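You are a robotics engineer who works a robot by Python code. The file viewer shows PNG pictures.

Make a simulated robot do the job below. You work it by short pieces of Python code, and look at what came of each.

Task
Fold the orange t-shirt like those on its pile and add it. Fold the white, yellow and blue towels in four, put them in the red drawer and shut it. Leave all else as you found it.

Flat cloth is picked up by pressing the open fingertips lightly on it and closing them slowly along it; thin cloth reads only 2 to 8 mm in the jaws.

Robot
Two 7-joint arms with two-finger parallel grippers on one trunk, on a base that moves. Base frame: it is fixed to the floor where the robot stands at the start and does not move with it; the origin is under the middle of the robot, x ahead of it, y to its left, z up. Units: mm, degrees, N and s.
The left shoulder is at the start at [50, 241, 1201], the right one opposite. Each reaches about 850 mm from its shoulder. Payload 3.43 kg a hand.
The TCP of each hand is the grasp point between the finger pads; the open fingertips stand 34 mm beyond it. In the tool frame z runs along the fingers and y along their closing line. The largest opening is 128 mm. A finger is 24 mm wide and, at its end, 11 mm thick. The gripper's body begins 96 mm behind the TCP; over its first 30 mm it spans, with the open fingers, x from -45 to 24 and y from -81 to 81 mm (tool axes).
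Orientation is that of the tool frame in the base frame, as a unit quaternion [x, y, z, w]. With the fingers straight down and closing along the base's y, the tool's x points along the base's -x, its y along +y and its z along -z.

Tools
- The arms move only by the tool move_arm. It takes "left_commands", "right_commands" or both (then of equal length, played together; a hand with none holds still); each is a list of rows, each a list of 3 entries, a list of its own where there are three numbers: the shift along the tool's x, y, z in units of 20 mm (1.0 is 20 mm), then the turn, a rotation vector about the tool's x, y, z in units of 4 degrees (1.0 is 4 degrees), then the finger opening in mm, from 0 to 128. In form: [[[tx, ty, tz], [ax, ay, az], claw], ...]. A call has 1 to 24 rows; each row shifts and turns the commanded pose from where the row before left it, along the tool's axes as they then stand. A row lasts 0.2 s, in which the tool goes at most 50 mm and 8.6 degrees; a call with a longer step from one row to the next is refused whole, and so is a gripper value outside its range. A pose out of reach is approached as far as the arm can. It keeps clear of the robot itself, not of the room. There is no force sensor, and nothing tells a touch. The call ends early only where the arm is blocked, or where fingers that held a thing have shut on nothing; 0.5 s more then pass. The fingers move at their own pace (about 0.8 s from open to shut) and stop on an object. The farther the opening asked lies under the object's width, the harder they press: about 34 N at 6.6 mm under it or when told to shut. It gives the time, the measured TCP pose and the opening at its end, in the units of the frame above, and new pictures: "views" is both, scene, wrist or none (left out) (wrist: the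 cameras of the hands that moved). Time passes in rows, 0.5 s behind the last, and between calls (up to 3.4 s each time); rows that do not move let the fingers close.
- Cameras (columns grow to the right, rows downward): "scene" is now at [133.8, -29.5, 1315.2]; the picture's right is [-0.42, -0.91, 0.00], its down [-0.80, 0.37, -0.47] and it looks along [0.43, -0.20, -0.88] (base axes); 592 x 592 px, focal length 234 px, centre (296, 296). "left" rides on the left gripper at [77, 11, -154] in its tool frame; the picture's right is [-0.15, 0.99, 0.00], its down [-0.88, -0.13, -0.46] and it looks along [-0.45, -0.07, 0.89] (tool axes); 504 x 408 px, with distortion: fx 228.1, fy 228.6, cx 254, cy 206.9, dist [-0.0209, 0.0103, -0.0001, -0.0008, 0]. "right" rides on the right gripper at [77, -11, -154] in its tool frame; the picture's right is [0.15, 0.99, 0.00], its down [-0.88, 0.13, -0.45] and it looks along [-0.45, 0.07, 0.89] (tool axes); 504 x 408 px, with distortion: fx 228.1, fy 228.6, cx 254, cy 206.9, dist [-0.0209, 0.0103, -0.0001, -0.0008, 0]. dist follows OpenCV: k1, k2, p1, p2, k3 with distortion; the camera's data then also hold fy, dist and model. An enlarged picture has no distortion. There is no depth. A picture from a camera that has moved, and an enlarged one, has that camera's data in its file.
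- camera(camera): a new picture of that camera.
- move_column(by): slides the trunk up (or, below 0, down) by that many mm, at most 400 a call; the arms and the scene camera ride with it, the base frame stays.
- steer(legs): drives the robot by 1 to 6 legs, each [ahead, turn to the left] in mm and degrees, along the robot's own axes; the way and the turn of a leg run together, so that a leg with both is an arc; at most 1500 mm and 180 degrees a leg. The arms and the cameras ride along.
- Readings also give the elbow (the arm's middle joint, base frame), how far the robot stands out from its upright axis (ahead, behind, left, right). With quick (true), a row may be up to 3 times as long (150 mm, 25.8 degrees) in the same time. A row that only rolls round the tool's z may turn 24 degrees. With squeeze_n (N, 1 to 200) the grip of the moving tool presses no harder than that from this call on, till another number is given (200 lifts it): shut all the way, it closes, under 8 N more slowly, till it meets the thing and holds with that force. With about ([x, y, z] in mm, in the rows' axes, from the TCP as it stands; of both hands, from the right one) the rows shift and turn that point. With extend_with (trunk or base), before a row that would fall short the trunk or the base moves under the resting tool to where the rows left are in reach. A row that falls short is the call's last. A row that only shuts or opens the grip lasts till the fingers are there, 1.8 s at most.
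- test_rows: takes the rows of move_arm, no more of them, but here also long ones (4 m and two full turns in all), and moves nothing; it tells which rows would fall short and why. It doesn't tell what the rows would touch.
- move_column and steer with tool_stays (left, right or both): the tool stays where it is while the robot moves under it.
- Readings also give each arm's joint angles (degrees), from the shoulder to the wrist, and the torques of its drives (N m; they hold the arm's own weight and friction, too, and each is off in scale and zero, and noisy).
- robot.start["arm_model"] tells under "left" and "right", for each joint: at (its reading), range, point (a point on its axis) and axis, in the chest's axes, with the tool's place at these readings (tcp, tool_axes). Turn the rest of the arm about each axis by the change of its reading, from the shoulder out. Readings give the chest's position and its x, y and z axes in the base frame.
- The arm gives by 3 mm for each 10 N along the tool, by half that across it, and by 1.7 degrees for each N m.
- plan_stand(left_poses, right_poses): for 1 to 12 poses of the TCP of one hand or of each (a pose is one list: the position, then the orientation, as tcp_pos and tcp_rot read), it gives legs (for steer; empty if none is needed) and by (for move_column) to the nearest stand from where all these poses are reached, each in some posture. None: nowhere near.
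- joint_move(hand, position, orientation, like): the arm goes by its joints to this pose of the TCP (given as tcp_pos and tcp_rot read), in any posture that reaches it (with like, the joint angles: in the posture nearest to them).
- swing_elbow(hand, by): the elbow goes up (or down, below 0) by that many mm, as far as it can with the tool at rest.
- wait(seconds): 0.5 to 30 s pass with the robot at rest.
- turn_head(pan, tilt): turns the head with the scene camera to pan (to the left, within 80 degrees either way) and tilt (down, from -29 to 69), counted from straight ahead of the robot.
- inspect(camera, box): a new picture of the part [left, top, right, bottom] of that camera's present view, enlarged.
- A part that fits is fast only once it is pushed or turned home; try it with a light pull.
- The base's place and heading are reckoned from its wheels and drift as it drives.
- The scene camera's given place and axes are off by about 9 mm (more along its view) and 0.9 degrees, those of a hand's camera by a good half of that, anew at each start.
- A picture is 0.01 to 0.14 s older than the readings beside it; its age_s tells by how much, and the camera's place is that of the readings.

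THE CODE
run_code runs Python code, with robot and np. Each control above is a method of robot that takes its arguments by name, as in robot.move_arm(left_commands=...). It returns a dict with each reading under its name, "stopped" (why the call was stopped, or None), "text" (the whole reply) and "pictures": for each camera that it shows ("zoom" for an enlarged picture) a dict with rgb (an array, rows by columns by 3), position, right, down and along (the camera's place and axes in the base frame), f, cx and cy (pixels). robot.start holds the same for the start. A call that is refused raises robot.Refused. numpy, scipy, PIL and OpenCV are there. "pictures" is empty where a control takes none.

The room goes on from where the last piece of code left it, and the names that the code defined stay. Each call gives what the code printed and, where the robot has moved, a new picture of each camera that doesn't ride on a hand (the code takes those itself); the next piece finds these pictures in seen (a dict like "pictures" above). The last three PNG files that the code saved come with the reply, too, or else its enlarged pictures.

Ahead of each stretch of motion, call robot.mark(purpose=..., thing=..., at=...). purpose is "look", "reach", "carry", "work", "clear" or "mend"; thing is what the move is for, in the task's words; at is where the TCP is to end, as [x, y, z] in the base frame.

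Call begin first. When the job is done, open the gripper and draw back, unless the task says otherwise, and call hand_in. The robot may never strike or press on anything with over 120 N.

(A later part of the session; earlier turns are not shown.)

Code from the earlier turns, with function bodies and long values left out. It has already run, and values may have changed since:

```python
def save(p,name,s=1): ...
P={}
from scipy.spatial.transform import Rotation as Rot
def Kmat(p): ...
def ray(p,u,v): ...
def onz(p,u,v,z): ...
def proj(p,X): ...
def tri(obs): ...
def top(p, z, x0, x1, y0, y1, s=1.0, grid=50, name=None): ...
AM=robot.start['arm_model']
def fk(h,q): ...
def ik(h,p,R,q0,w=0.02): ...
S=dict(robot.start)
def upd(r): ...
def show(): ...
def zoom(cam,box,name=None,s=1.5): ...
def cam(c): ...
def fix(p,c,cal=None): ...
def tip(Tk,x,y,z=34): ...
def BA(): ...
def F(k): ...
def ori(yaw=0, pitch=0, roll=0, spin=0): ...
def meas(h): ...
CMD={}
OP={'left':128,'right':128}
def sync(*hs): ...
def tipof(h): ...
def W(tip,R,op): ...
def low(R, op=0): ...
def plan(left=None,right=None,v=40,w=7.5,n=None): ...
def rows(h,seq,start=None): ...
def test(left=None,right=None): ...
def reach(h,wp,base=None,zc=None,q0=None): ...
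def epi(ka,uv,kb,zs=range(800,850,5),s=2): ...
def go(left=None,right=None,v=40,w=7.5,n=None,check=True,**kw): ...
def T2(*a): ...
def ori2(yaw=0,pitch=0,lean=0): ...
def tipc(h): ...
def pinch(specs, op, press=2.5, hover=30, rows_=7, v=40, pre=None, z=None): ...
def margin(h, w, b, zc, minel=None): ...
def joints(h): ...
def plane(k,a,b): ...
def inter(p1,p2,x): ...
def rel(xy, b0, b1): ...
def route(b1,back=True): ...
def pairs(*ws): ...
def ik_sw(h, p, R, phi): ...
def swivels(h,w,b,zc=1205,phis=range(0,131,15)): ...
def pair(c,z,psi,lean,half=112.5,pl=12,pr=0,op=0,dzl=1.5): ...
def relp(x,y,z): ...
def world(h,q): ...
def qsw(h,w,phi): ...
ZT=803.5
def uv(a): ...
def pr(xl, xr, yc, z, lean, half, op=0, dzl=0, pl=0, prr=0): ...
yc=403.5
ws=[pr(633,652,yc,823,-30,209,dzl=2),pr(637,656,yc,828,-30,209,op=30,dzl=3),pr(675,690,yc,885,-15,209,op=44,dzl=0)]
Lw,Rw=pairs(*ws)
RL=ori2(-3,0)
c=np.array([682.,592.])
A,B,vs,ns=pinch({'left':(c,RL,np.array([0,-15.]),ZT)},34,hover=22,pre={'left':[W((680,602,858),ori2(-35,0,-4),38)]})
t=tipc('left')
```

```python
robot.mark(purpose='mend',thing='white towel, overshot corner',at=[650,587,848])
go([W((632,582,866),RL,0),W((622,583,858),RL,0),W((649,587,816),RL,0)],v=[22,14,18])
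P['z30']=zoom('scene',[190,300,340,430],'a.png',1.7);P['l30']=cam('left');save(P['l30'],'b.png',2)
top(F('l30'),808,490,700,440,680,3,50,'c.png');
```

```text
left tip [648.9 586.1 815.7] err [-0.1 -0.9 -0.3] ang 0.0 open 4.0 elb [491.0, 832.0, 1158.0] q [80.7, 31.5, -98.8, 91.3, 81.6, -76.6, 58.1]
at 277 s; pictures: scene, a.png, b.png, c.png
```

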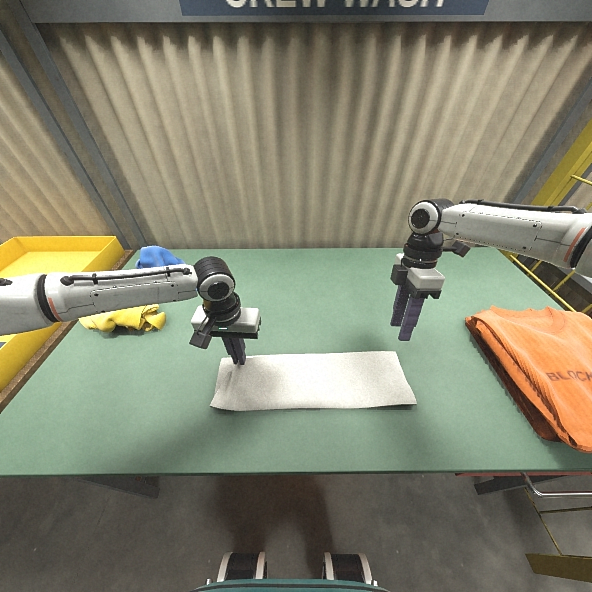

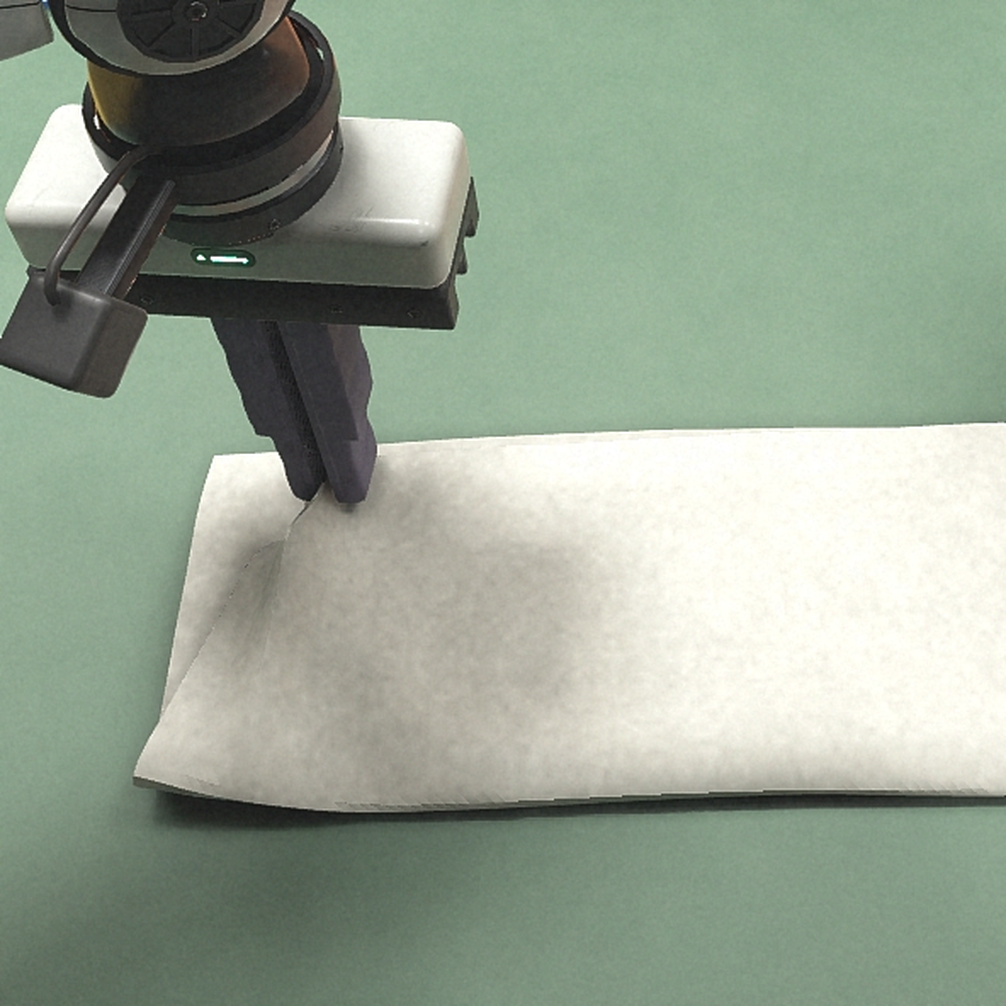

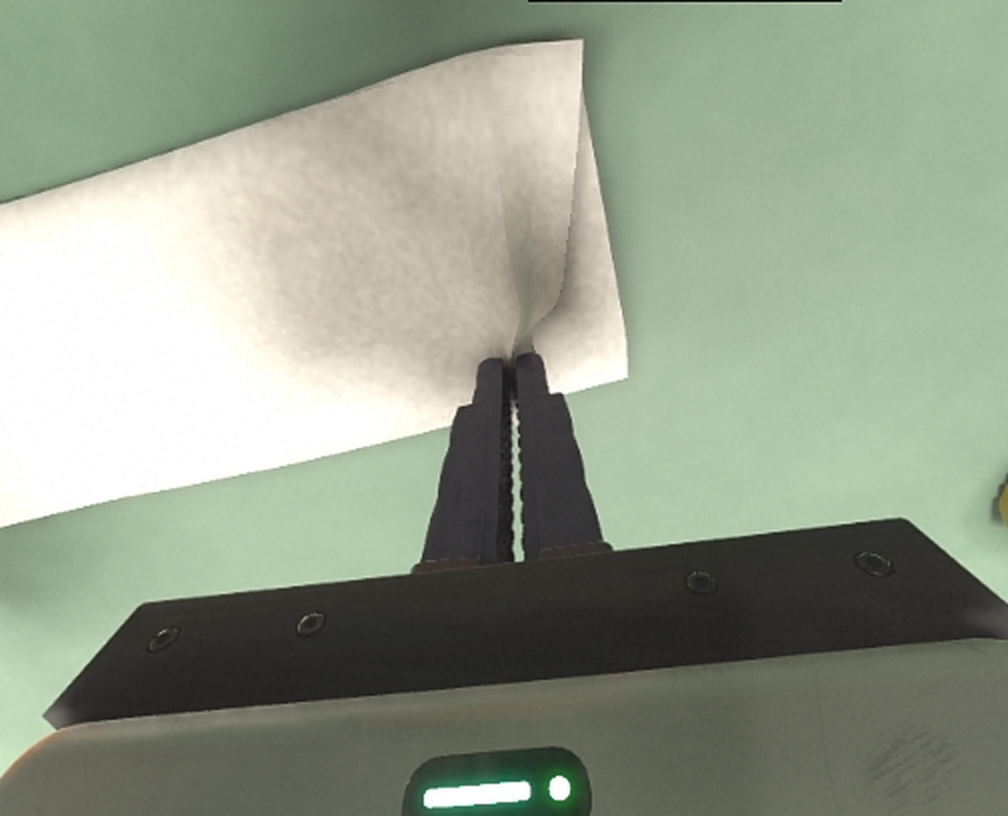

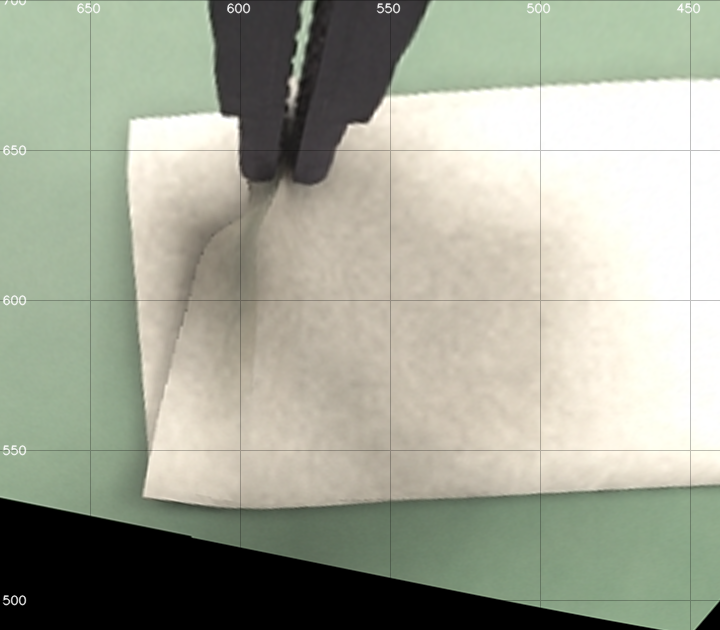

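```python
robot.mark(purpose='clear',thing='white towel',at=[660,730,1000])
go([W((649,602,818),RL,40),W((649,610,860),RL,44),W((670,740,970),ori2(10,15),50)],v=[10,20,40],n=[4,2,1])
P['z31']=zoom('scene',[190,300,440,460],'a.png',1.7)
top(F('z31'),806,490,740,140,680,2,50,'b.png');
```

```text
left tip [670.3 739.6 969.8] err [ 0.4 -0.5 -0.1] ang 0.2 open 50.0 elb [393.0, 943.0, 1219.0] q [96.1, 59.6, -92.1, 109.7, 81.0, -84.5, 60.2]
at 280 s; pictures: scene, a.png, b.png
```

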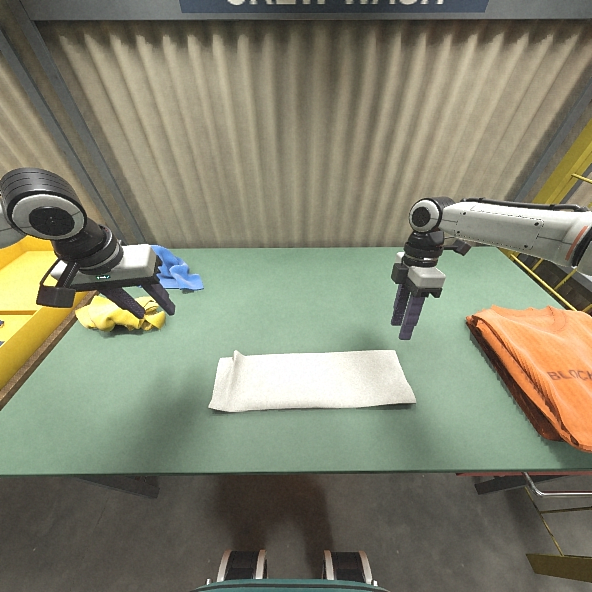

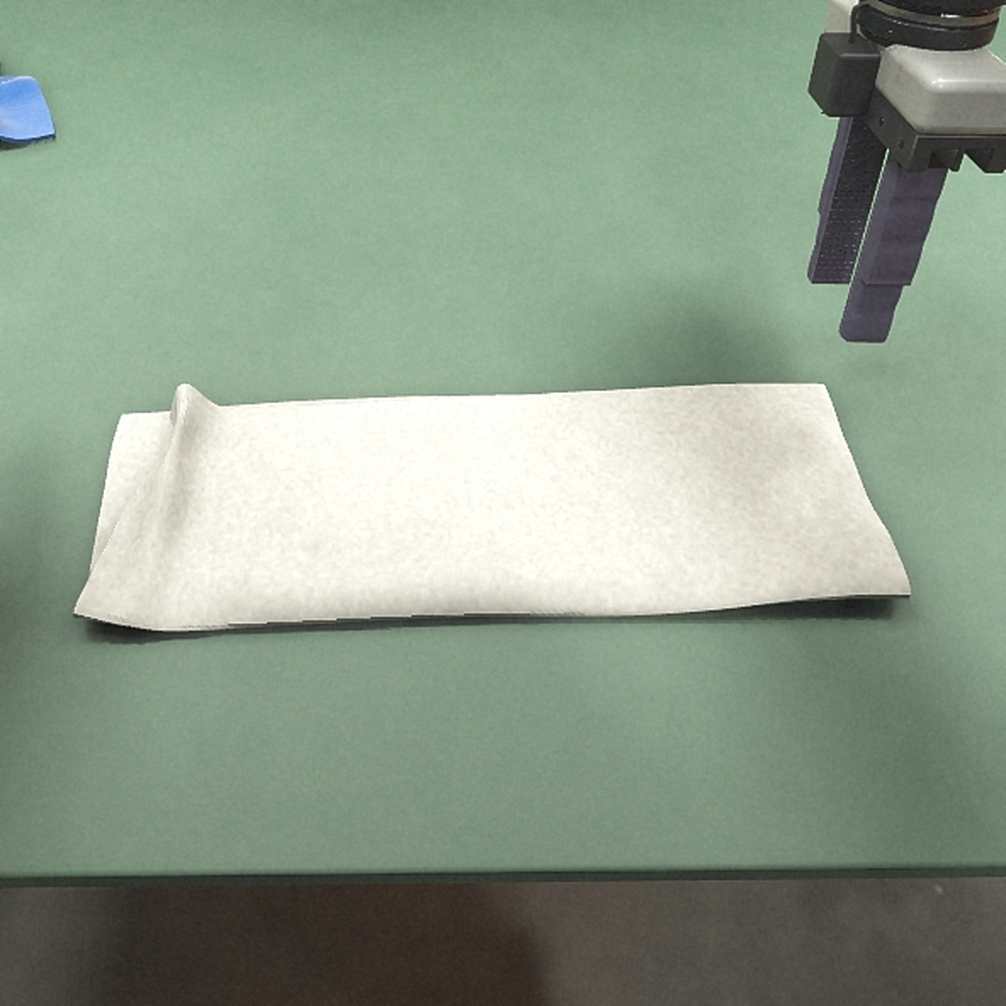

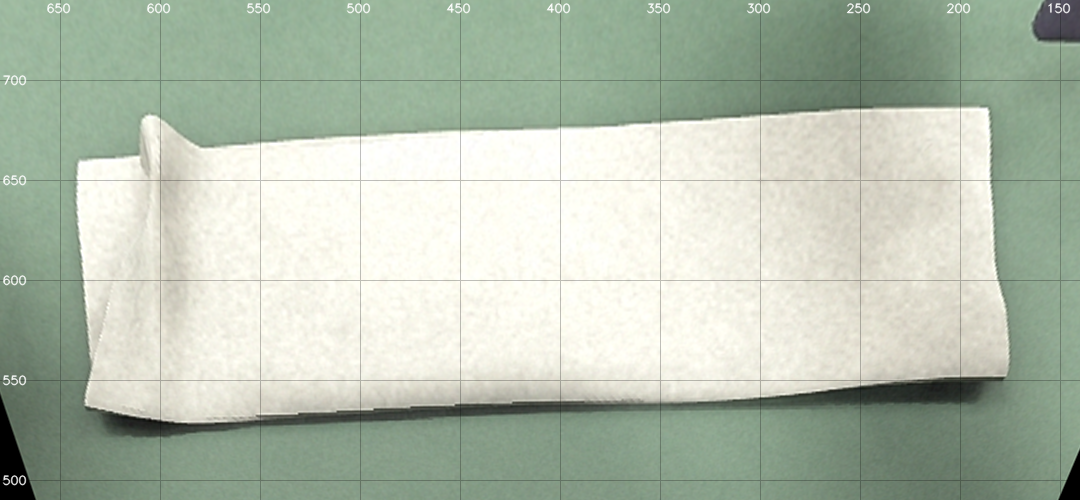

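```python
show()
for hdg in(-15,-25):
    b=[173,443,hdg];print('heading',hdg)
    for nm,h,w in[('grip','left',W((597,610,803),ori2(3,0,-12),0)),('end','left',W((615,240,830),ori2(3,0,10),0)),
              ('h+90','right',W((415,-135,681),ori2(90,0,-30),0)),('h+90 out','right',W((150,-135,681),ori2(90,0,-30),0)),
              ('h-90','right',W((415,-135,681),ori2(-90,0,30),0)),('h-90 out','right',W((150,-135,681),ori2(-90,0,30),0)),
              ('pick','right',W((605,400,803),ori2(3,0,-12),0)),('put','right',W((330,-260,660),ori2(0,0,10),0))]:
        print(nm);swivels(h,w,b,phis=(30,60,90,110))
```

```text
t 280.4 base [169.8, 440.6, 0.6] chest [173.2, 443.3, 1201.6] out [640.0, 280.0, 560.0, 460.0]
left [661.7, 738.0, 1002.7] [-0.087, 0.988, 0.012, 0.129] 50.0 q [96.1, 59.6, -92.1, 109.7, 81.0, -84.5, 60.2] elb [393.0, 943.0, 1219.0]
right [699.1, 194.4, 917.8] [-0.7, 0.702, 0.094, -0.092] 43.9 q [93.6, 31.4, -108.6, 64.0, 108.2, -89.3, -59.7] elb [500.0, 59.0, 1213.0]
heading -15
grip
   30 [   4   27    0  120   43 -113   38] margin 1 (j6) elb [357. 791. 931.]
   60 [  9  52 -19 120  61 -92  54] margin 22 (j6) elb [ 393.  884. 1016.]
   90 [ 47  72 -70 120  74 -68  65] margin 23 (j4) elb [ 445.  919. 1132.]
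   110 [  99   69 -129  120   81  -51   69] margin 18 (j3) elb [ 480.  904. 1212.]
end
   30 [  59  -25  -48   40   26 -106   67] margin -2 (j2) elb [ 481.  460. 1076.]
   60 [  69  -20  -72   40   56 -100   75] margin 2 (j2) elb [ 510.  474. 1107.]
   90 [ 79 -19 -97  40  84 -90  79] margin 3 (j2) elb [ 524.  474. 1149.]
   110 [  86  -21 -114   40  103  -83   78] margin 2 (j2) elb [ 523.  466. 1178.]
h+90
   30 [ -12   20   36   91   46  -73 -142] margin 30 (j7) elb [ 88.  96. 920.]
   60 [ -23   38   20   91   61  -56 -128] margin 43 (j1) elb [ 34.  26. 977.]
   90 [ -30   59    4   91   73  -36 -116] margin 36 (j1) elb [  31.  -43. 1056.]
   110 [ -27   73  -13   91   82  -22 -109] margin 39 (j1) elb [  57.  -80. 1109.]
h+90 out
   30 [-22   8  79  89  53 -93 179] margin -6 (j7) elb [ 36. 165. 921.]
   60 [ -42   15   61   89   73  -74 -172] margin 0 (j7) elb [-49. 152. 978.]
   90 [ -59   27   46   89   93  -53 -169] margin 3 (j7) elb [ -98.  105. 1056.]
   110 [ -70   38   37   89  110  -39 -173] margin -4 (j1) elb [-104.   62. 1109.]
h-90
   30 [-12  20  36  91  46 -73  38] margin 41 (j6) elb [ 88.  96. 920.]
   60 [-23  38  20  91  61 -56  52] margin 43 (j1) elb [ 34.  26. 977.]
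   90 [-30  59   4  91  73 -36  64] margin 36 (j1) elb [  31.  -43. 1056.]
   110 [-27  73 -13  91  82 -22  71] margin 39 (j1) elb [  57.  -80. 1109.]
h-90 out
   30 [-22   8  79  89  53 -93  -1] margin 21 (j6) elb [ 36. 165. 921.]
   60 [-42  15  61  89  73 -74   8] margin 24 (j1) elb [-49. 152. 978.]
   90 [-59  27  46  89  93 -53  11] margin 6 (j1) elb [ -98.  105. 1056.]
   110 [-70  38  37  89 110 -39   7] margin -4 (j1) elb [-104.   62. 1109.]
pick
   30 [  45  -17  -57   67   21 -113   41] margin 2 (j6) elb [ 394.  247. 1008.]
   60 [  61  -11  -79   67   50 -103   55] margin 11 (j2) elb [ 434.  207. 1062.]
   90 [  77  -11 -101   67   76  -88   63] margin 11 (j2) elb [ 461.  199. 1135.]
   110 [  88  -15 -115   67   92  -77   64] margin 8 (j2) elb [ 468.  214. 1184.]
put
   30 [ 27  44  19  29  32 -84 -65] margin 26 (j4) elb [ 212.  -47. 1020.]
   60 [ 26  52  -9  29  60 -79 -59] margin 26 (j4) elb [ 196.  -62. 1038.]
   90 [ 31  58 -43  29  88 -72 -57] margin 26 (j4) elb [ 193.  -77. 1063.]
   110 [ 39  61 -69  29 108 -67 -58] margin 26 (j4) elb [ 199.  -84. 1080.]
heading -25
grip
   30 [ -10   25   18  127   43 -115   35] margin 0 (j6) elb [352. 776. 927.]
   60 [-18  51   9 127  60 -93  52] margin 16 (j4) elb [ 386.  876. 1014.]
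   90 [-21  77  -2 127  71 -68  64] margin 16 (j4) elb [ 441.  917. 1132.]
   110 [ 134   85 -166  127   76  -51   70] margin -19 (j3) elb [ 483.  905. 1212.]
end
   30 [  53  -11  -46   60   28 -115   74] margin 0 (j6) elb [ 515.  469. 1034.]
   60 [  65   -3  -70   60   58 -104   86] margin 10 (j6) elb [ 562.  488. 1083.]
   90 [ 80  -1 -96  60  84 -90  90] margin 21 (j2) elb [ 585.  487. 1149.]
   110 [  90   -4 -113   60  101  -80   90] margin 19 (j2) elb [ 583.  475. 1195.]
h+90
   30 [  -2   24   19   86   45  -71 -137] margin 34 (j7) elb [ 69.  79. 924.]
   60 [  -5   44   -2   86   60  -54 -123] margin 48 (j7) elb [ 25.  10. 980.]
   90 [   4   63  -32   86   74  -35 -112] margin 58 (j4) elb [  27.  -54. 1056.]
   110 [  31   71  -72   86   84  -22 -106] margin 58 (j4) elb [  55.  -85. 1108.]
h+90 out
   30 [ -19   12   63   91   53  -90 -175] margin -2 (j7) elb [ -1. 165. 920.]
   60 [ -37   24   47   91   72  -71 -165] margin 7 (j7) elb [-86. 141. 977.]
   90 [ -54   40   35   91   91  -50 -161] margin 10 (j7) elb [-130.   87. 1056.]
   110 [ 116  128 -152   91  108  -35 -164] margin -5 (j3) elb [-131.   42. 1109.]
h-90
   30 [ -2  24  19  86  45 -71  43] margin 44 (j6) elb [ 69.  79. 924.]
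   60 [ -5  44  -2  86  60 -54  57] margin 58 (j4) elb [ 25.  10. 980.]
   90 [  4  63 -32  86  74 -35  68] margin 58 (j4) elb [  27.  -54. 1056.]
   110 [ 31  71 -72  86  84 -22  74] margin 58 (j4) elb [  55.  -85. 1108.]
h-90 out
   30 [-19  12  63  91  53 -90   5] margin 25 (j6) elb [ -1. 165. 920.]
   60 [-37  24  47  91  72 -71  15] margin 28 (j1) elb [-86. 141. 977.]
   90 [-54  40  35  91  91 -50  19] margin 12 (j1) elb [-130.   87. 1056.]
   110 [ 116  128 -152   91  108  -35   16] margin -5 (j3) elb [-131.   42. 1109.]
pick
   30 [  48  -29  -60   53   20 -106   35] margin -6 (j2) elb [ 369.  269. 1036.]
   60 [ 62 -25 -81  53  49 -99  47] margin -1 (j2) elb [ 398.  236. 1078.]
   90 [  76  -25 -102   53   76  -87   53] margin -2 (j2) elb [ 418.  228. 1135.]
   110 [  85  -28 -116   53   94  -78   54] margin -5 (j2) elb [ 423.  239. 1174.]
put
  out of reach
at 280 s; pictures: none, as the robot has not moved
```

```python
robot.mark(purpose='reach',thing='red drawer handle',at=[398,-140,710])
r=upd(robot.steer(legs=[[0,-18.6]]));sync();show();print(tipof('left'),tipof('right'))
P['s32']=cam('scene');P['l32']=cam('left');P['r32']=cam('right')
save(P['s32'],'a.png',2);save(P['l32'],'b.png',2);save(P['r32'],'c.png',2)
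```

```text
t 281.9 base [174.9, 444.6, -18.2] chest [173.1, 443.8, 1201.7] out [640.0, 280.0, 560.0, 460.0]
left [730.4, 566.3, 1003.1] [0.074, 0.989, -0.008, 0.129] 50.0 q [96.1, 59.5, -92.0, 109.6, 81.0, -84.7, 60.3] elb [542.0, 846.0, 1219.0]
right [591.0, 39.7, 917.6] [-0.577, 0.806, 0.107, -0.075] 43.9 q [93.6, 31.5, -108.5, 64.2, 108.1, -89.3, -59.6] elb [359.0, -26.0, 1212.0]
[739.  565.1 970.2] [582.7  42.6 884.8]
at 282 s; pictures: scene, a.png, b.png, c.png
```

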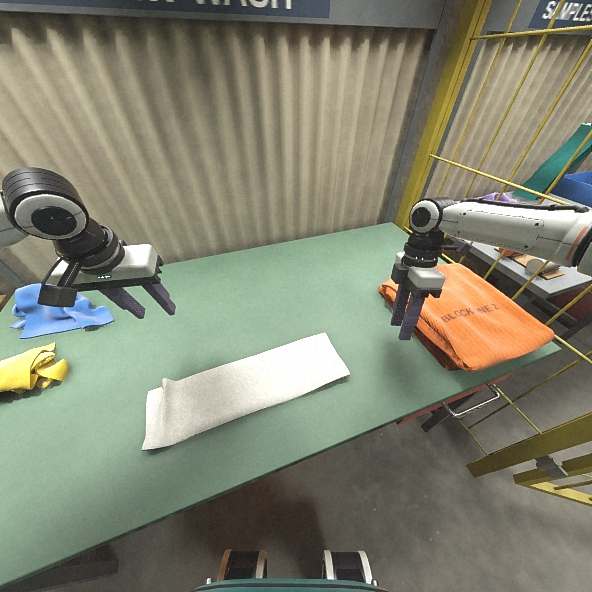

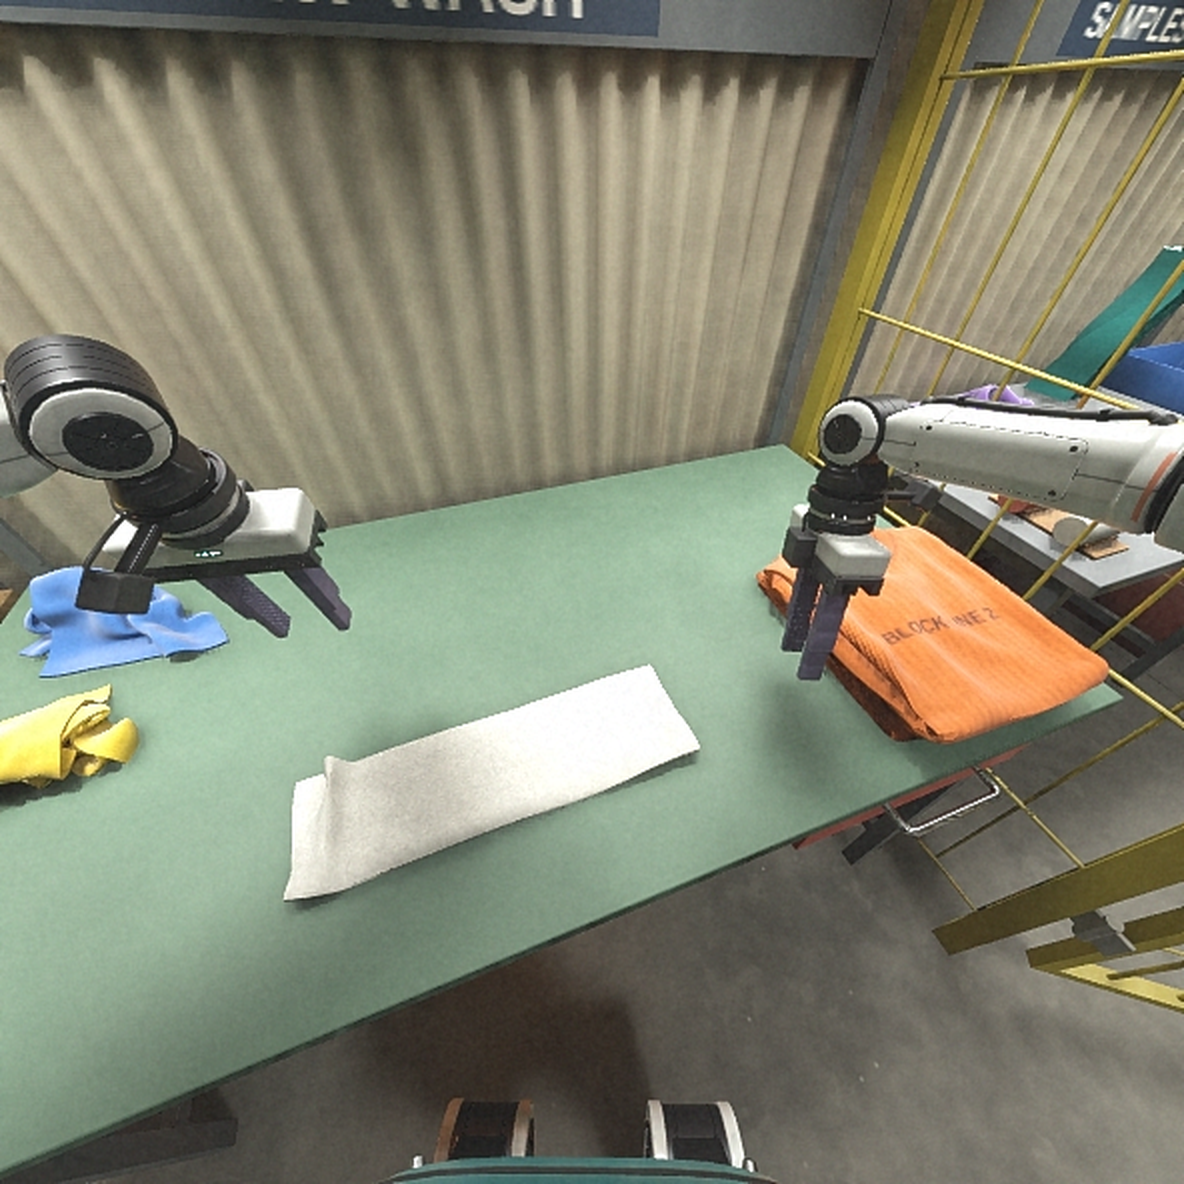

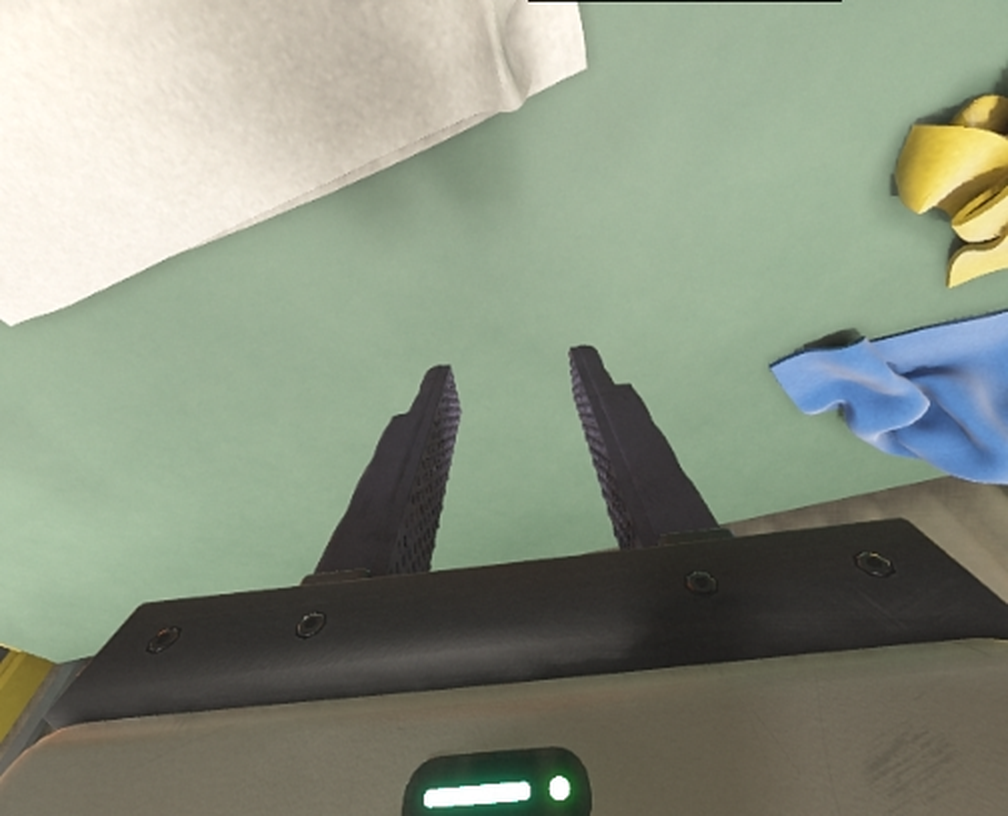

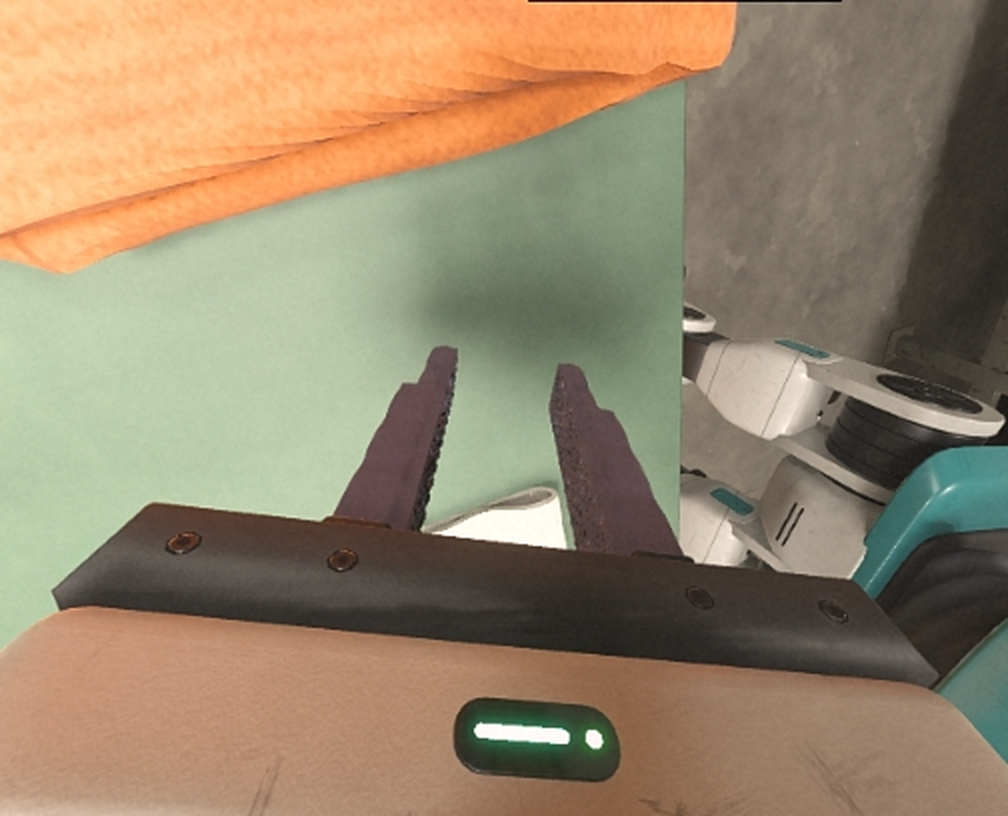

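```python
RD=ori2(-90,0,36);dD=RD.apply([0,0,1])
print(onz(F('s32'),915/2,831/2,693),onz(F('s32'),997/2,791/2,693))
bar=np.array([410,-140,693.])
Rw=[W((505,15,918),ori2(35,0,6),40),W((420,-55,895),ori2(-15,8,5),36),W((368,-112,825),ori2(-60,6,24),32),W(bar-dD*55,RD,32)]
full=Rw+[W(bar+dD*14,RD,32),W(bar+dD*14-[140,0,0],RD,0),W(bar+dD*14-[280,0,0],RD,0)]
reach('right',full)
seq=plan(None,full,40,8.4)['right'];print(len(seq))
print(robot.test_rows(right_commands=rows('right',seq[1::2]))['text'])
```

```text
[410.5 -77.  693. ] [ 416.9 -224.   693. ]
right [507.   12.1 951.8] err 0.0 q [ 102.   58. -109.   99.  101.  -82.  -15.] elb [ 237.5  -95.6 1233.8]
right [414.7 -56.6 928.5] err 0.0 q [ 102.   88. -110.  116.   88.  -73.   26.] elb [  82.  -103.8 1201.7]
right [ 354.3 -115.8  855.9] err 0.0 q [  99.  106. -122.  110.   94.  -48.   42.] elb [ -10.2  -67.1 1180.4]
right [ 357.7 -140.   765. ] err 0.0 q [  98.   97. -147.   99.  120.   -9.   40.] elb [  27.4  -86.  1181.2]
right [ 398.2 -140.   709.2] err 0.1 q [  82.   75. -147.   88.   75.   11.  100.] elb [ 135.4 -109.1 1172.2]
right [ 258.2 -140.   709.2] err 0.0 q [  74.   93. -147.   91.   55.   20.  106.] elb [  42.1  -92.1 1186.6]
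right [ 118.2 -140.   709.2] err 0.0 q [  50.   93. -147.   83.   64.   46.   98.] elb [  37.6  -90.6 1191. ]
32
every row is in reach
at 282 s; pictures: scene
```

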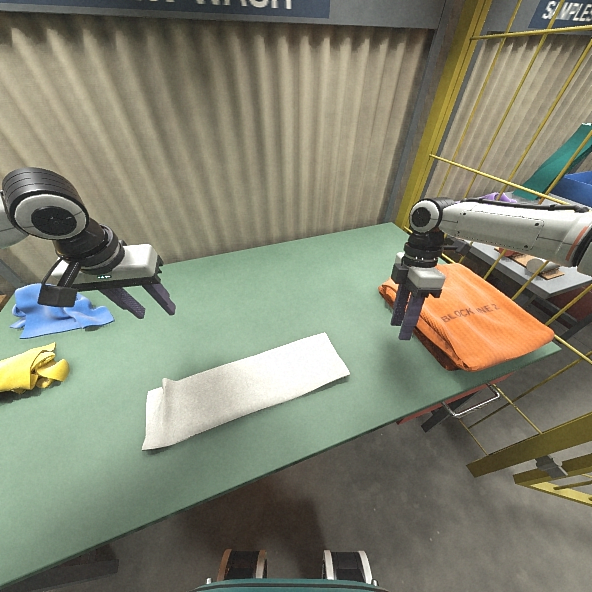

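```python
def simq(h,seq,q0,base=None,every=4):
    b=base or [S['chest position'][0],S['chest position'][1],S['robot x, y, heading'][2]];zc=S['chest position'][2]
    Rb=Rot.from_euler('z',b[2],degrees=True);q=np.array(q0,float);rg=np.array(AM[h]['range']);mm=99
    for i,(p,R,o) in enumerate(seq):
        q,e=ik(h,Rb.inv().apply(p-[b[0],b[1],zc]),(Rb.inv()*R).as_matrix(),q)
        m=np.minimum(q-rg[:,0],rg[:,1]-q);mm=min(mm,m.min())
        if i%every==every-1 or i==len(seq)-1 or e>1: print(i,np.round(p+R.apply([0,0,34])),'e%.0f'%e,np.round(q),'m%d j%d'%(m.min(),m.argmin()+1),np.round(Rb.apply(fk(h,q)[2][3])+[b[0],b[1],zc]))
    return q
b=[173.1,443.8,-18.2]
swivels('right',(CMD['right'][0],CMD['right'][1],0),b,1202,(45,60,75,90))
Rb=Rot.from_euler('z',b[2],degrees=True)
for ph in(50,65):
    s=ik_sw('right',Rb.inv().apply(CMD['right'][0]-[b[0],b[1],1202]),(Rb.inv()*CMD['right'][1]).as_matrix(),ph)
    print(ph);simq('right',seq,s[0])
```

```text
45 [  60   23  -40   64   54 -121  -64] margin -5 (j6) elb [ 358.   14. 1071.]
   60 [  67   28  -55   64   69 -114  -60] margin 1 (j6) elb [ 353.   -9. 1101.]
   75 [  75   32  -72   64   82 -106  -58] margin 9 (j6) elb [ 351.  -24. 1136.]
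   90 [ 84  33 -90  64  95 -98 -58] margin 17 (j6) elb [ 353.  -30. 1173.]
50
3 [521.  21. 911.] e0 [  55.   45.  -43.   92.   73. -114.  -25.] m0 j6 [ 267.  -61. 1083.]
7 [469. -15. 908.] e0 [  40.   60.  -31.  107.   77. -105.    1.] m10 j6 [ 175.  -89. 1089.]
11 [420. -55. 895.] e0 [ 19.  84. -23. 116.  84. -80.  26.] m27 j4 [  79. -103. 1168.]
15 [385. -93. 848.] e0 [ 16. 104. -46. 113. 104. -40.  34.] m31 j4 [  48.  -89. 1263.]
19 [ 373. -126.  781.] e0 [ 18. 100. -66. 105. 124. -15.  33.] m38 j4 [  46.  -93. 1240.]
23 [ 418. -140.  682.] e0 [ 34.  81. -88.  88. 164.  -4.   1.] m0 j5 [  88. -101. 1144.]
27 [ 278. -140.  682.] e0 [-66.  67.  16.  91. 142. -16.   1.] m0 j1 [ -39.  -43. 1136.]
31 [ 138. -140.  682.] e0 [-66.  39.  36.  83. 120. -44.  -5.] m0 j1 [-116.   71. 1092.]
65
3 [521.  21. 911.] e0 [  60.   48.  -51.   92.   78. -109.  -23.] m5 j6 [ 263.  -71. 1104.]
7 [469. -15. 908.] e0 [ 48.  65. -43. 107.  81. -99.   3.] m16 j6 [ 170.  -99. 1118.]
11 [420. -55. 895.] e0 [ 36.  86. -42. 116.  86. -77.  26.] m27 j4 [  80. -104. 1182.]
15 [385. -93. 848.] e0 [ 30. 101. -57. 113. 100. -44.  36.] m31 j4 [  37.  -89. 1245.]
19 [ 373. -126.  781.] e0 [ 28. 100. -75. 105. 119. -16.  37.] m38 j4 [  38.  -91. 1233.]
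23 [ 418. -140.  682.] e0 [ 34.  81. -88.  88. 164.  -4.   1.] m0 j5 [  88. -101. 1144.]
27 [ 278. -140.  682.] e0 [-66.  67.  16.  91. 142. -16.   1.] m0 j1 [ -39.  -43. 1136.]
31 [ 138. -140.  682.] e0 [-65.  38.  37.  83. 118. -45.  -4.] m0 j1 [-116.   75. 1087.]
at 282 s; pictures: none, as the robot has not moved
```

```python
RwA=[W((510,35,890),ori2(22,0,10),40),W((425,20,860),ori2(-32,0,0),36),W((388,-15,775),ori2(-75,0,10),32)]
seqA=plan(None,RwA,40,8.4)['right'];qA=simq('right',seqA,S['right_joint angles'],every=3)
swivels('right',RwA[-1],b,1202,(30,45,60,75,90,105))
sv=(CMD['right'],OP['right']);CMD['right']=RwA[-1][:2]
seqB=plan(None,[W(bar-dD*55,RD,32),W(bar+dD*14,RD,32),W(bar+dD*14-[280,0,0],RD,0)],30,6)['right']
CMD['right']=sv[0]
for ph in(35,50):
    s=ik_sw('right',Rb.inv().apply(RwA[-1][0]-[b[0],b[1],1202]),(Rb.inv()*RwA[-1][1]).as_matrix(),ph)
    print(ph);simq('right',seqB,s[0],every=3)
```

```text
2 [546.  39. 887.] e0 [  97.   44. -110.   81.  108.  -83.  -32.] m32 j6 [ 306.  -66. 1222.]
5 [510.  35. 890.] e0 [ 100.   56. -112.   96.  105.  -76.   -4.] m35 j3 [ 248.  -93. 1228.]
8 [474.  29. 877.] e0 [ 102.   63. -115.  108.   97.  -73.   25.] m31 j3 [ 209. -104. 1225.]
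11 [437.  22. 864.] e0 [ 102.   69. -118.  117.   88.  -73.   53.] m26 j4 [ 177. -109. 1220.]
14 [413.   8. 832.] e0 [  98.   76. -119.  121.   80.  -67.   74.] m23 j4 [ 140. -111. 1204.]
17 [394.  -9. 789.] e0 [  90.   83. -120.  120.   73.  -56.   91.] m23 j4 [ 103. -108. 1192.]
18 [388. -15. 775.] e0 [  88.   84. -121.  120.   70.  -52.   98.] m24 j4 [  94. -107. 1190.]
   30 [  -8   25   17  120   35 -108   58] margin 7 (j6) elb [ 85.  75. 924.]
   45 [-11  37  11 120  45 -99  68] margin 15 (j6) elb [ 58.  26. 959.]
   60 [-14  50   5 120  53 -89  77] margin 24 (j4) elb [  44.  -19. 1005.]
   75 [-14  63  -2 120  59 -79  84] margin 24 (j4) elb [  44.  -58. 1059.]
   90 [ -9  75 -16 120  65 -67  90] margin 24 (j4) elb [  58.  -87. 1117.]
   105 [ 51  85 -83 120  69 -55  96] margin 24 (j4) elb [  85. -105. 1175.]
35
2 [382. -90. 752.] e0 [-19.  27.  31. 110.  50. -83.  50.] m31 j6 [ 28.  78. 941.]
5 [ 391. -140.  719.] e0 [-18.  25.  36.  96.  58. -70.  39.] m45 j6 [ 35.  87. 934.]
8 [ 390. -140.  682.] e0 [-16.  23.  34.  89.  57. -66.  34.] m46 j2 [ 44.  93. 928.]
11 [ 306. -140.  682.] e0 [-24.  19.  46.  92.  63. -71.  23.] m41 j1 [  8. 124. 933.]
14 [ 222. -140.  682.] e0 [-31.  16.  56.  90.  69. -75.  12.] m35 j1 [-19. 146. 944.]
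17 [ 138. -140.  682.] e0 [-36.  16.  64.  83.  76. -79.   1.] m29 j1 [-46. 153. 961.]
50
2 [382. -90. 752.] e0 [-26.  38.  26. 110.  57. -73.  58.] m33 j4 [ -2.  38. 981.]
5 [ 391. -140.  719.] e0 [-24.  33.  30.  96.  64. -62.  44.] m42 j1 [  9.  59. 960.]
8 [ 390. -140.  682.] e0 [-22.  31.  27.  89.  64. -57.  39.] m44 j1 [ 17.  64. 953.]
11 [ 306. -140.  682.] e0 [-31.  26.  39.  92.  70. -62.  27.] m34 j1 [-23. 100. 960.]
14 [ 222. -140.  682.] e0 [-40.  23.  48.  90.  79. -65.  15.] m26 j1 [-56. 125. 977.]
17 [ 138. -140.  682.] e0 [-45.  20.  56.  83.  86. -70.   2.] m21 j1 [-76. 141. 991.]
at 282 s; pictures: none, as the robot has not moved
```

```python
RwA=[W((515,35,888),ori2(20,0,10),40),W((425,15,850),ori2(-45,0,4),36)]
seqA=plan(None,RwA,40,8.4)['right'];qA=simq('right',seqA,S['right_joint angles'],every=5)
swivels('right',RwA[-1],b,1202,(30,45,60,75,90,105))
sv=(CMD['right'],OP['right']);CMD['right']=RwA[-1][:2]
RwB=[W((385,-45,790),ori2(-72,0,18),32),W(bar-dD*55,RD,32)]
seqB=plan(None,RwB+[W(bar+dD*14,RD,32),W(bar+dD*14-[280,0,0],RD,0)],30,6)['right']
CMD['right']=sv[0]
for ph in(45,55):
    s=ik_sw('right',Rb.inv().apply(RwA[-1][0]-[b[0],b[1],1202]),(Rb.inv()*RwA[-1][1]).as_matrix(),ph)
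    print(ph);simq('right',seqB,s[0],every=3)
```

```text
4 [534.  37. 887.] e0 [  98.   49. -111.   87.  107.  -79.  -19.] m35 j6 [ 284.  -78. 1225.]
9 [481.  28. 874.] e0 [ 101.   63. -115.  106.   98.  -71.   25.] m32 j3 [ 209. -104. 1223.]
14 [425.  15. 850.] e0 [ 101.   74. -119.  120.   85.  -69.   72.] m24 j4 [ 149. -111. 1211.]
   30 [  12   31    3  120   42 -126   45] margin -10 (j6) elb [167.  25. 946.]
   45 [  12   43   -5  120   54 -116   55] margin 0 (j6) elb [144. -23. 985.]
   60 [  16   56  -16  120   64 -104   62] margin 10 (j6) elb [ 130.  -63. 1036.]
   75 [ 27  67 -33 120  72 -92  67] margin 22 (j6) elb [ 127.  -92. 1095.]
   90 [ 59  75 -72 120  79 -80  70] margin 24 (j4) elb [ 135. -108. 1159.]
   105 [ 107   73 -127  120   86  -67   72] margin 20 (j3) elb [ 153. -111. 1222.]
45
2 [405. -15. 820.] e0 [  -4.   40.   11.  120.   52. -106.   55.] m8 j6 [ 86.   4. 967.]
5 [385. -45. 790.] e0 [-15.  34.  24. 118.  51. -97.  54.] m18 j6 [ 44.  44. 952.]
8 [ 381. -102.  758.] e0 [-21.  29.  33. 108.  56. -80.  47.] m34 j6 [ 19.  70. 949.]
11 [ 391. -140.  719.] e0 [-19.  26.  34.  96.  59. -68.  40.] m46 j6 [ 29.  82. 938.]
14 [ 390. -140.  682.] e0 [-17.  24.  33.  89.  58. -65.  35.] m47 j2 [ 39.  89. 931.]
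17 [ 306. -140.  682.] e0 [-25.  20.  45.  92.  64. -69.  24.] m40 j1 [  4. 122. 936.]
20 [ 222. -140.  682.] e0 [-33.  17.  54.  90.  71. -73.  13.] m33 j1 [-28. 142. 951.]
23 [ 138. -140.  682.] e0 [-37.  16.  63.  83.  77. -78.   1.] m28 j1 [-49. 153. 963.]
55
2 [405. -15. 820.] e0 [ -6.  51.   7. 120.  59. -97.  61.] m17 j6 [  69.  -30. 1006.]
5 [385. -45. 790.] e0 [-19.  42.  21. 118.  57. -89.  59.] m25 j6 [ 24.  14. 984.]
8 [ 381. -102.  758.] e0 [-25.  35.  31. 108.  60. -74.  51.] m36 j4 [  1.  49. 971.]
11 [ 391. -140.  719.] e0 [-23.  31.  31.  96.  63. -63.  43.] m43 j1 [ 13.  64. 955.]
14 [ 390. -140.  682.] e0 [-21.  30.  27.  89.  63. -58.  38.] m44 j1 [ 20.  68. 950.]
17 [ 306. -140.  682.] e0 [-32.  27.  38.  92.  72. -60.  28.] m33 j1 [-27.  96. 965.]
20 [ 222. -140.  682.] e0 [-40.  23.  47.  90.  80. -63.  15.] m25 j1 [-59. 122. 981.]
23 [ 138. -140.  682.] e0 [-45.  21.  56.  83.  87. -69.   2.] m20 j1 [-78. 140. 994.]
at 282 s; pictures: none, as the robot has not moved
```

```python
robot.mark(purpose='reach',thing='red drawer handle',at=[398,-140,709])
go(None,RwA,v=40,w=8.4)
r=upd(robot.swing_elbow(hand='right',by=float(1005-S['right_elbow'][2])));show()
print(np.round(meas('right')[0]-CMD['right'][0],1))
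sync('right')
RwB=[W((378,-45,795),ori2(-72,0,18),32),W(bar-dD*58,RD,32)]
go(None,RwB,v=32,w=7)
P['s33']=cam('scene');P['r33']=cam('right')
save(P['s33'],'a.png',2);save(P['r33'],'b.png',2)
```

```text
right tip [425.2  14.2 849.8] err [ 0.2 -0.7 -0.2] ang 0.2 open 34.9 elb [149.0, -112.0, 1211.0] q [100.5, 74.1, -118.5, 119.4, 84.4, -68.9, 72.0]
t 288.5 base [174.9, 444.5, -18.2] chest [172.9, 443.4, 1202.0] out [520.0, 280.0, 560.0, 550.0]
left [730.3, 565.5, 1003.3] [0.075, 0.989, -0.008, 0.129] 50.0 q [97.3, 59.4, -93.6, 109.7, 81.4, -84.0, 60.4] elb [542.0, 846.0, 1223.0]
right [423.1, 13.0, 883.6] [0.382, 0.923, 0.032, 0.013] 34.9 q [13.7, 49.1, -9.9, 119.5, 59.1, -110.6, 58.5] elb [136.0, -43.0, 1007.0]
[-0.2 -0.3 -0.3]
right tip [ 376.4 -139.5  740.3] err [0.6 0.5 0.4] ang 0.1 open 31.7 elb [-6.0, 60.0, 969.0] q [-26.8, 33.2, 33.1, 99.9, 65.4, -63.9, 45.4]
at 292 s; pictures: scene, a.png, b.png
```

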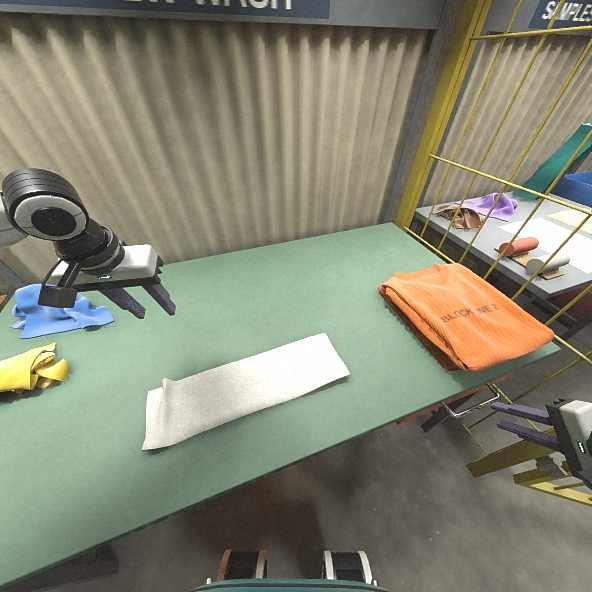

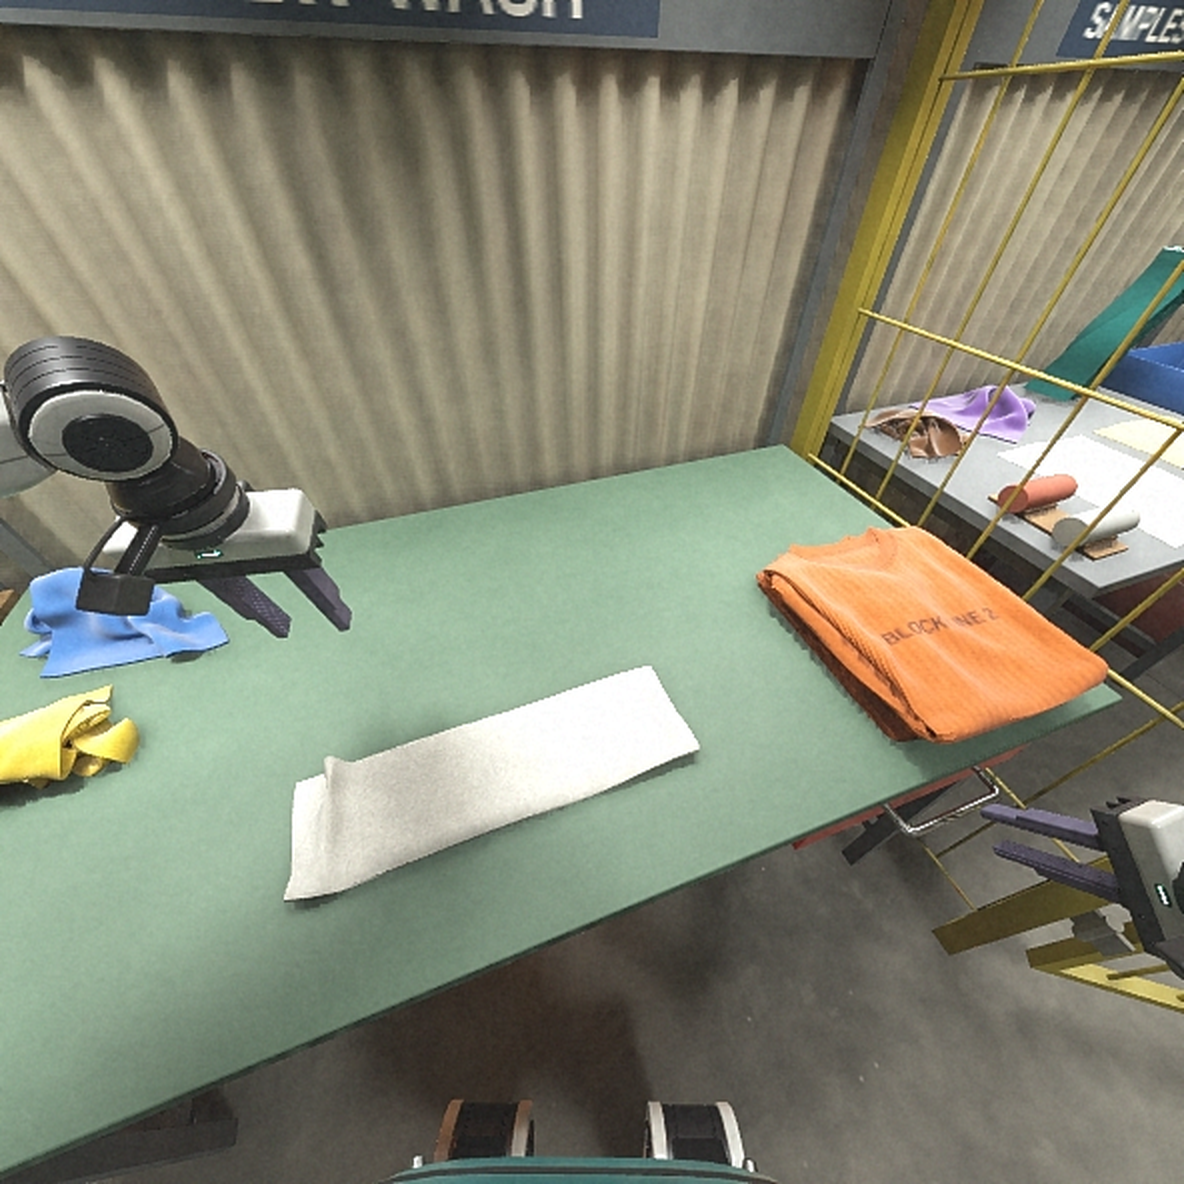

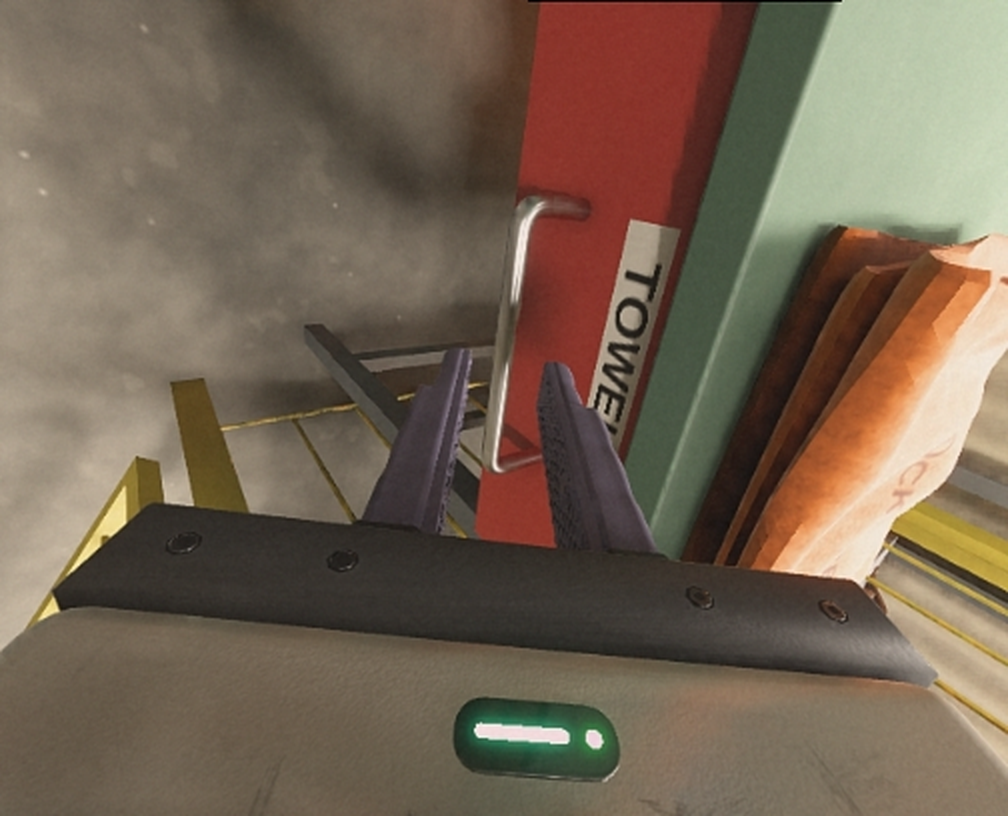

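```python
P['z33']=zoom('scene',[430,365,520,435],'a.png',1.7);P['rz33']=zoom('right',[200,80,340,260],'b.png',2)
# bar as the meeting line of two planes
def plane(p,a,b):
    o,d1=ray(p,*a);_,d2=ray(p,*b);n=np.cross(d1,d2);n/=np.linalg.norm(n);return n,n@o
n1,c1=plane(F('s33'),(925/2,826.5/2),(988/2,796/2));n2,c2=plane(F('r33'),(520/2,235/2),(491/2,450/2))
print(np.degrees(np.arccos(abs(n1@n2))))
for y in(-90,-140,-210): print(y,np.linalg.solve([[n1[0],n1[2]],[n2[0],n2[2]]],[c1-n1[1]*y,c2-n2[1]*y]))
print(T2(('s33',913,832),('r33',526,207)),T2(('s33',997,790),('r33',490,467)))
```

```text
32.87651781702573
-90 [410.6 691. ]
-140 [412.8 689.4]
-210 [415.8 687. ]
(array([409. , -71.4, 695.8]), [1.1, 1.1]) (array([ 418.6, -233.6,  685.3]), [0.1, 0.1])
at 292 s; pictures: a.png, b.png
```

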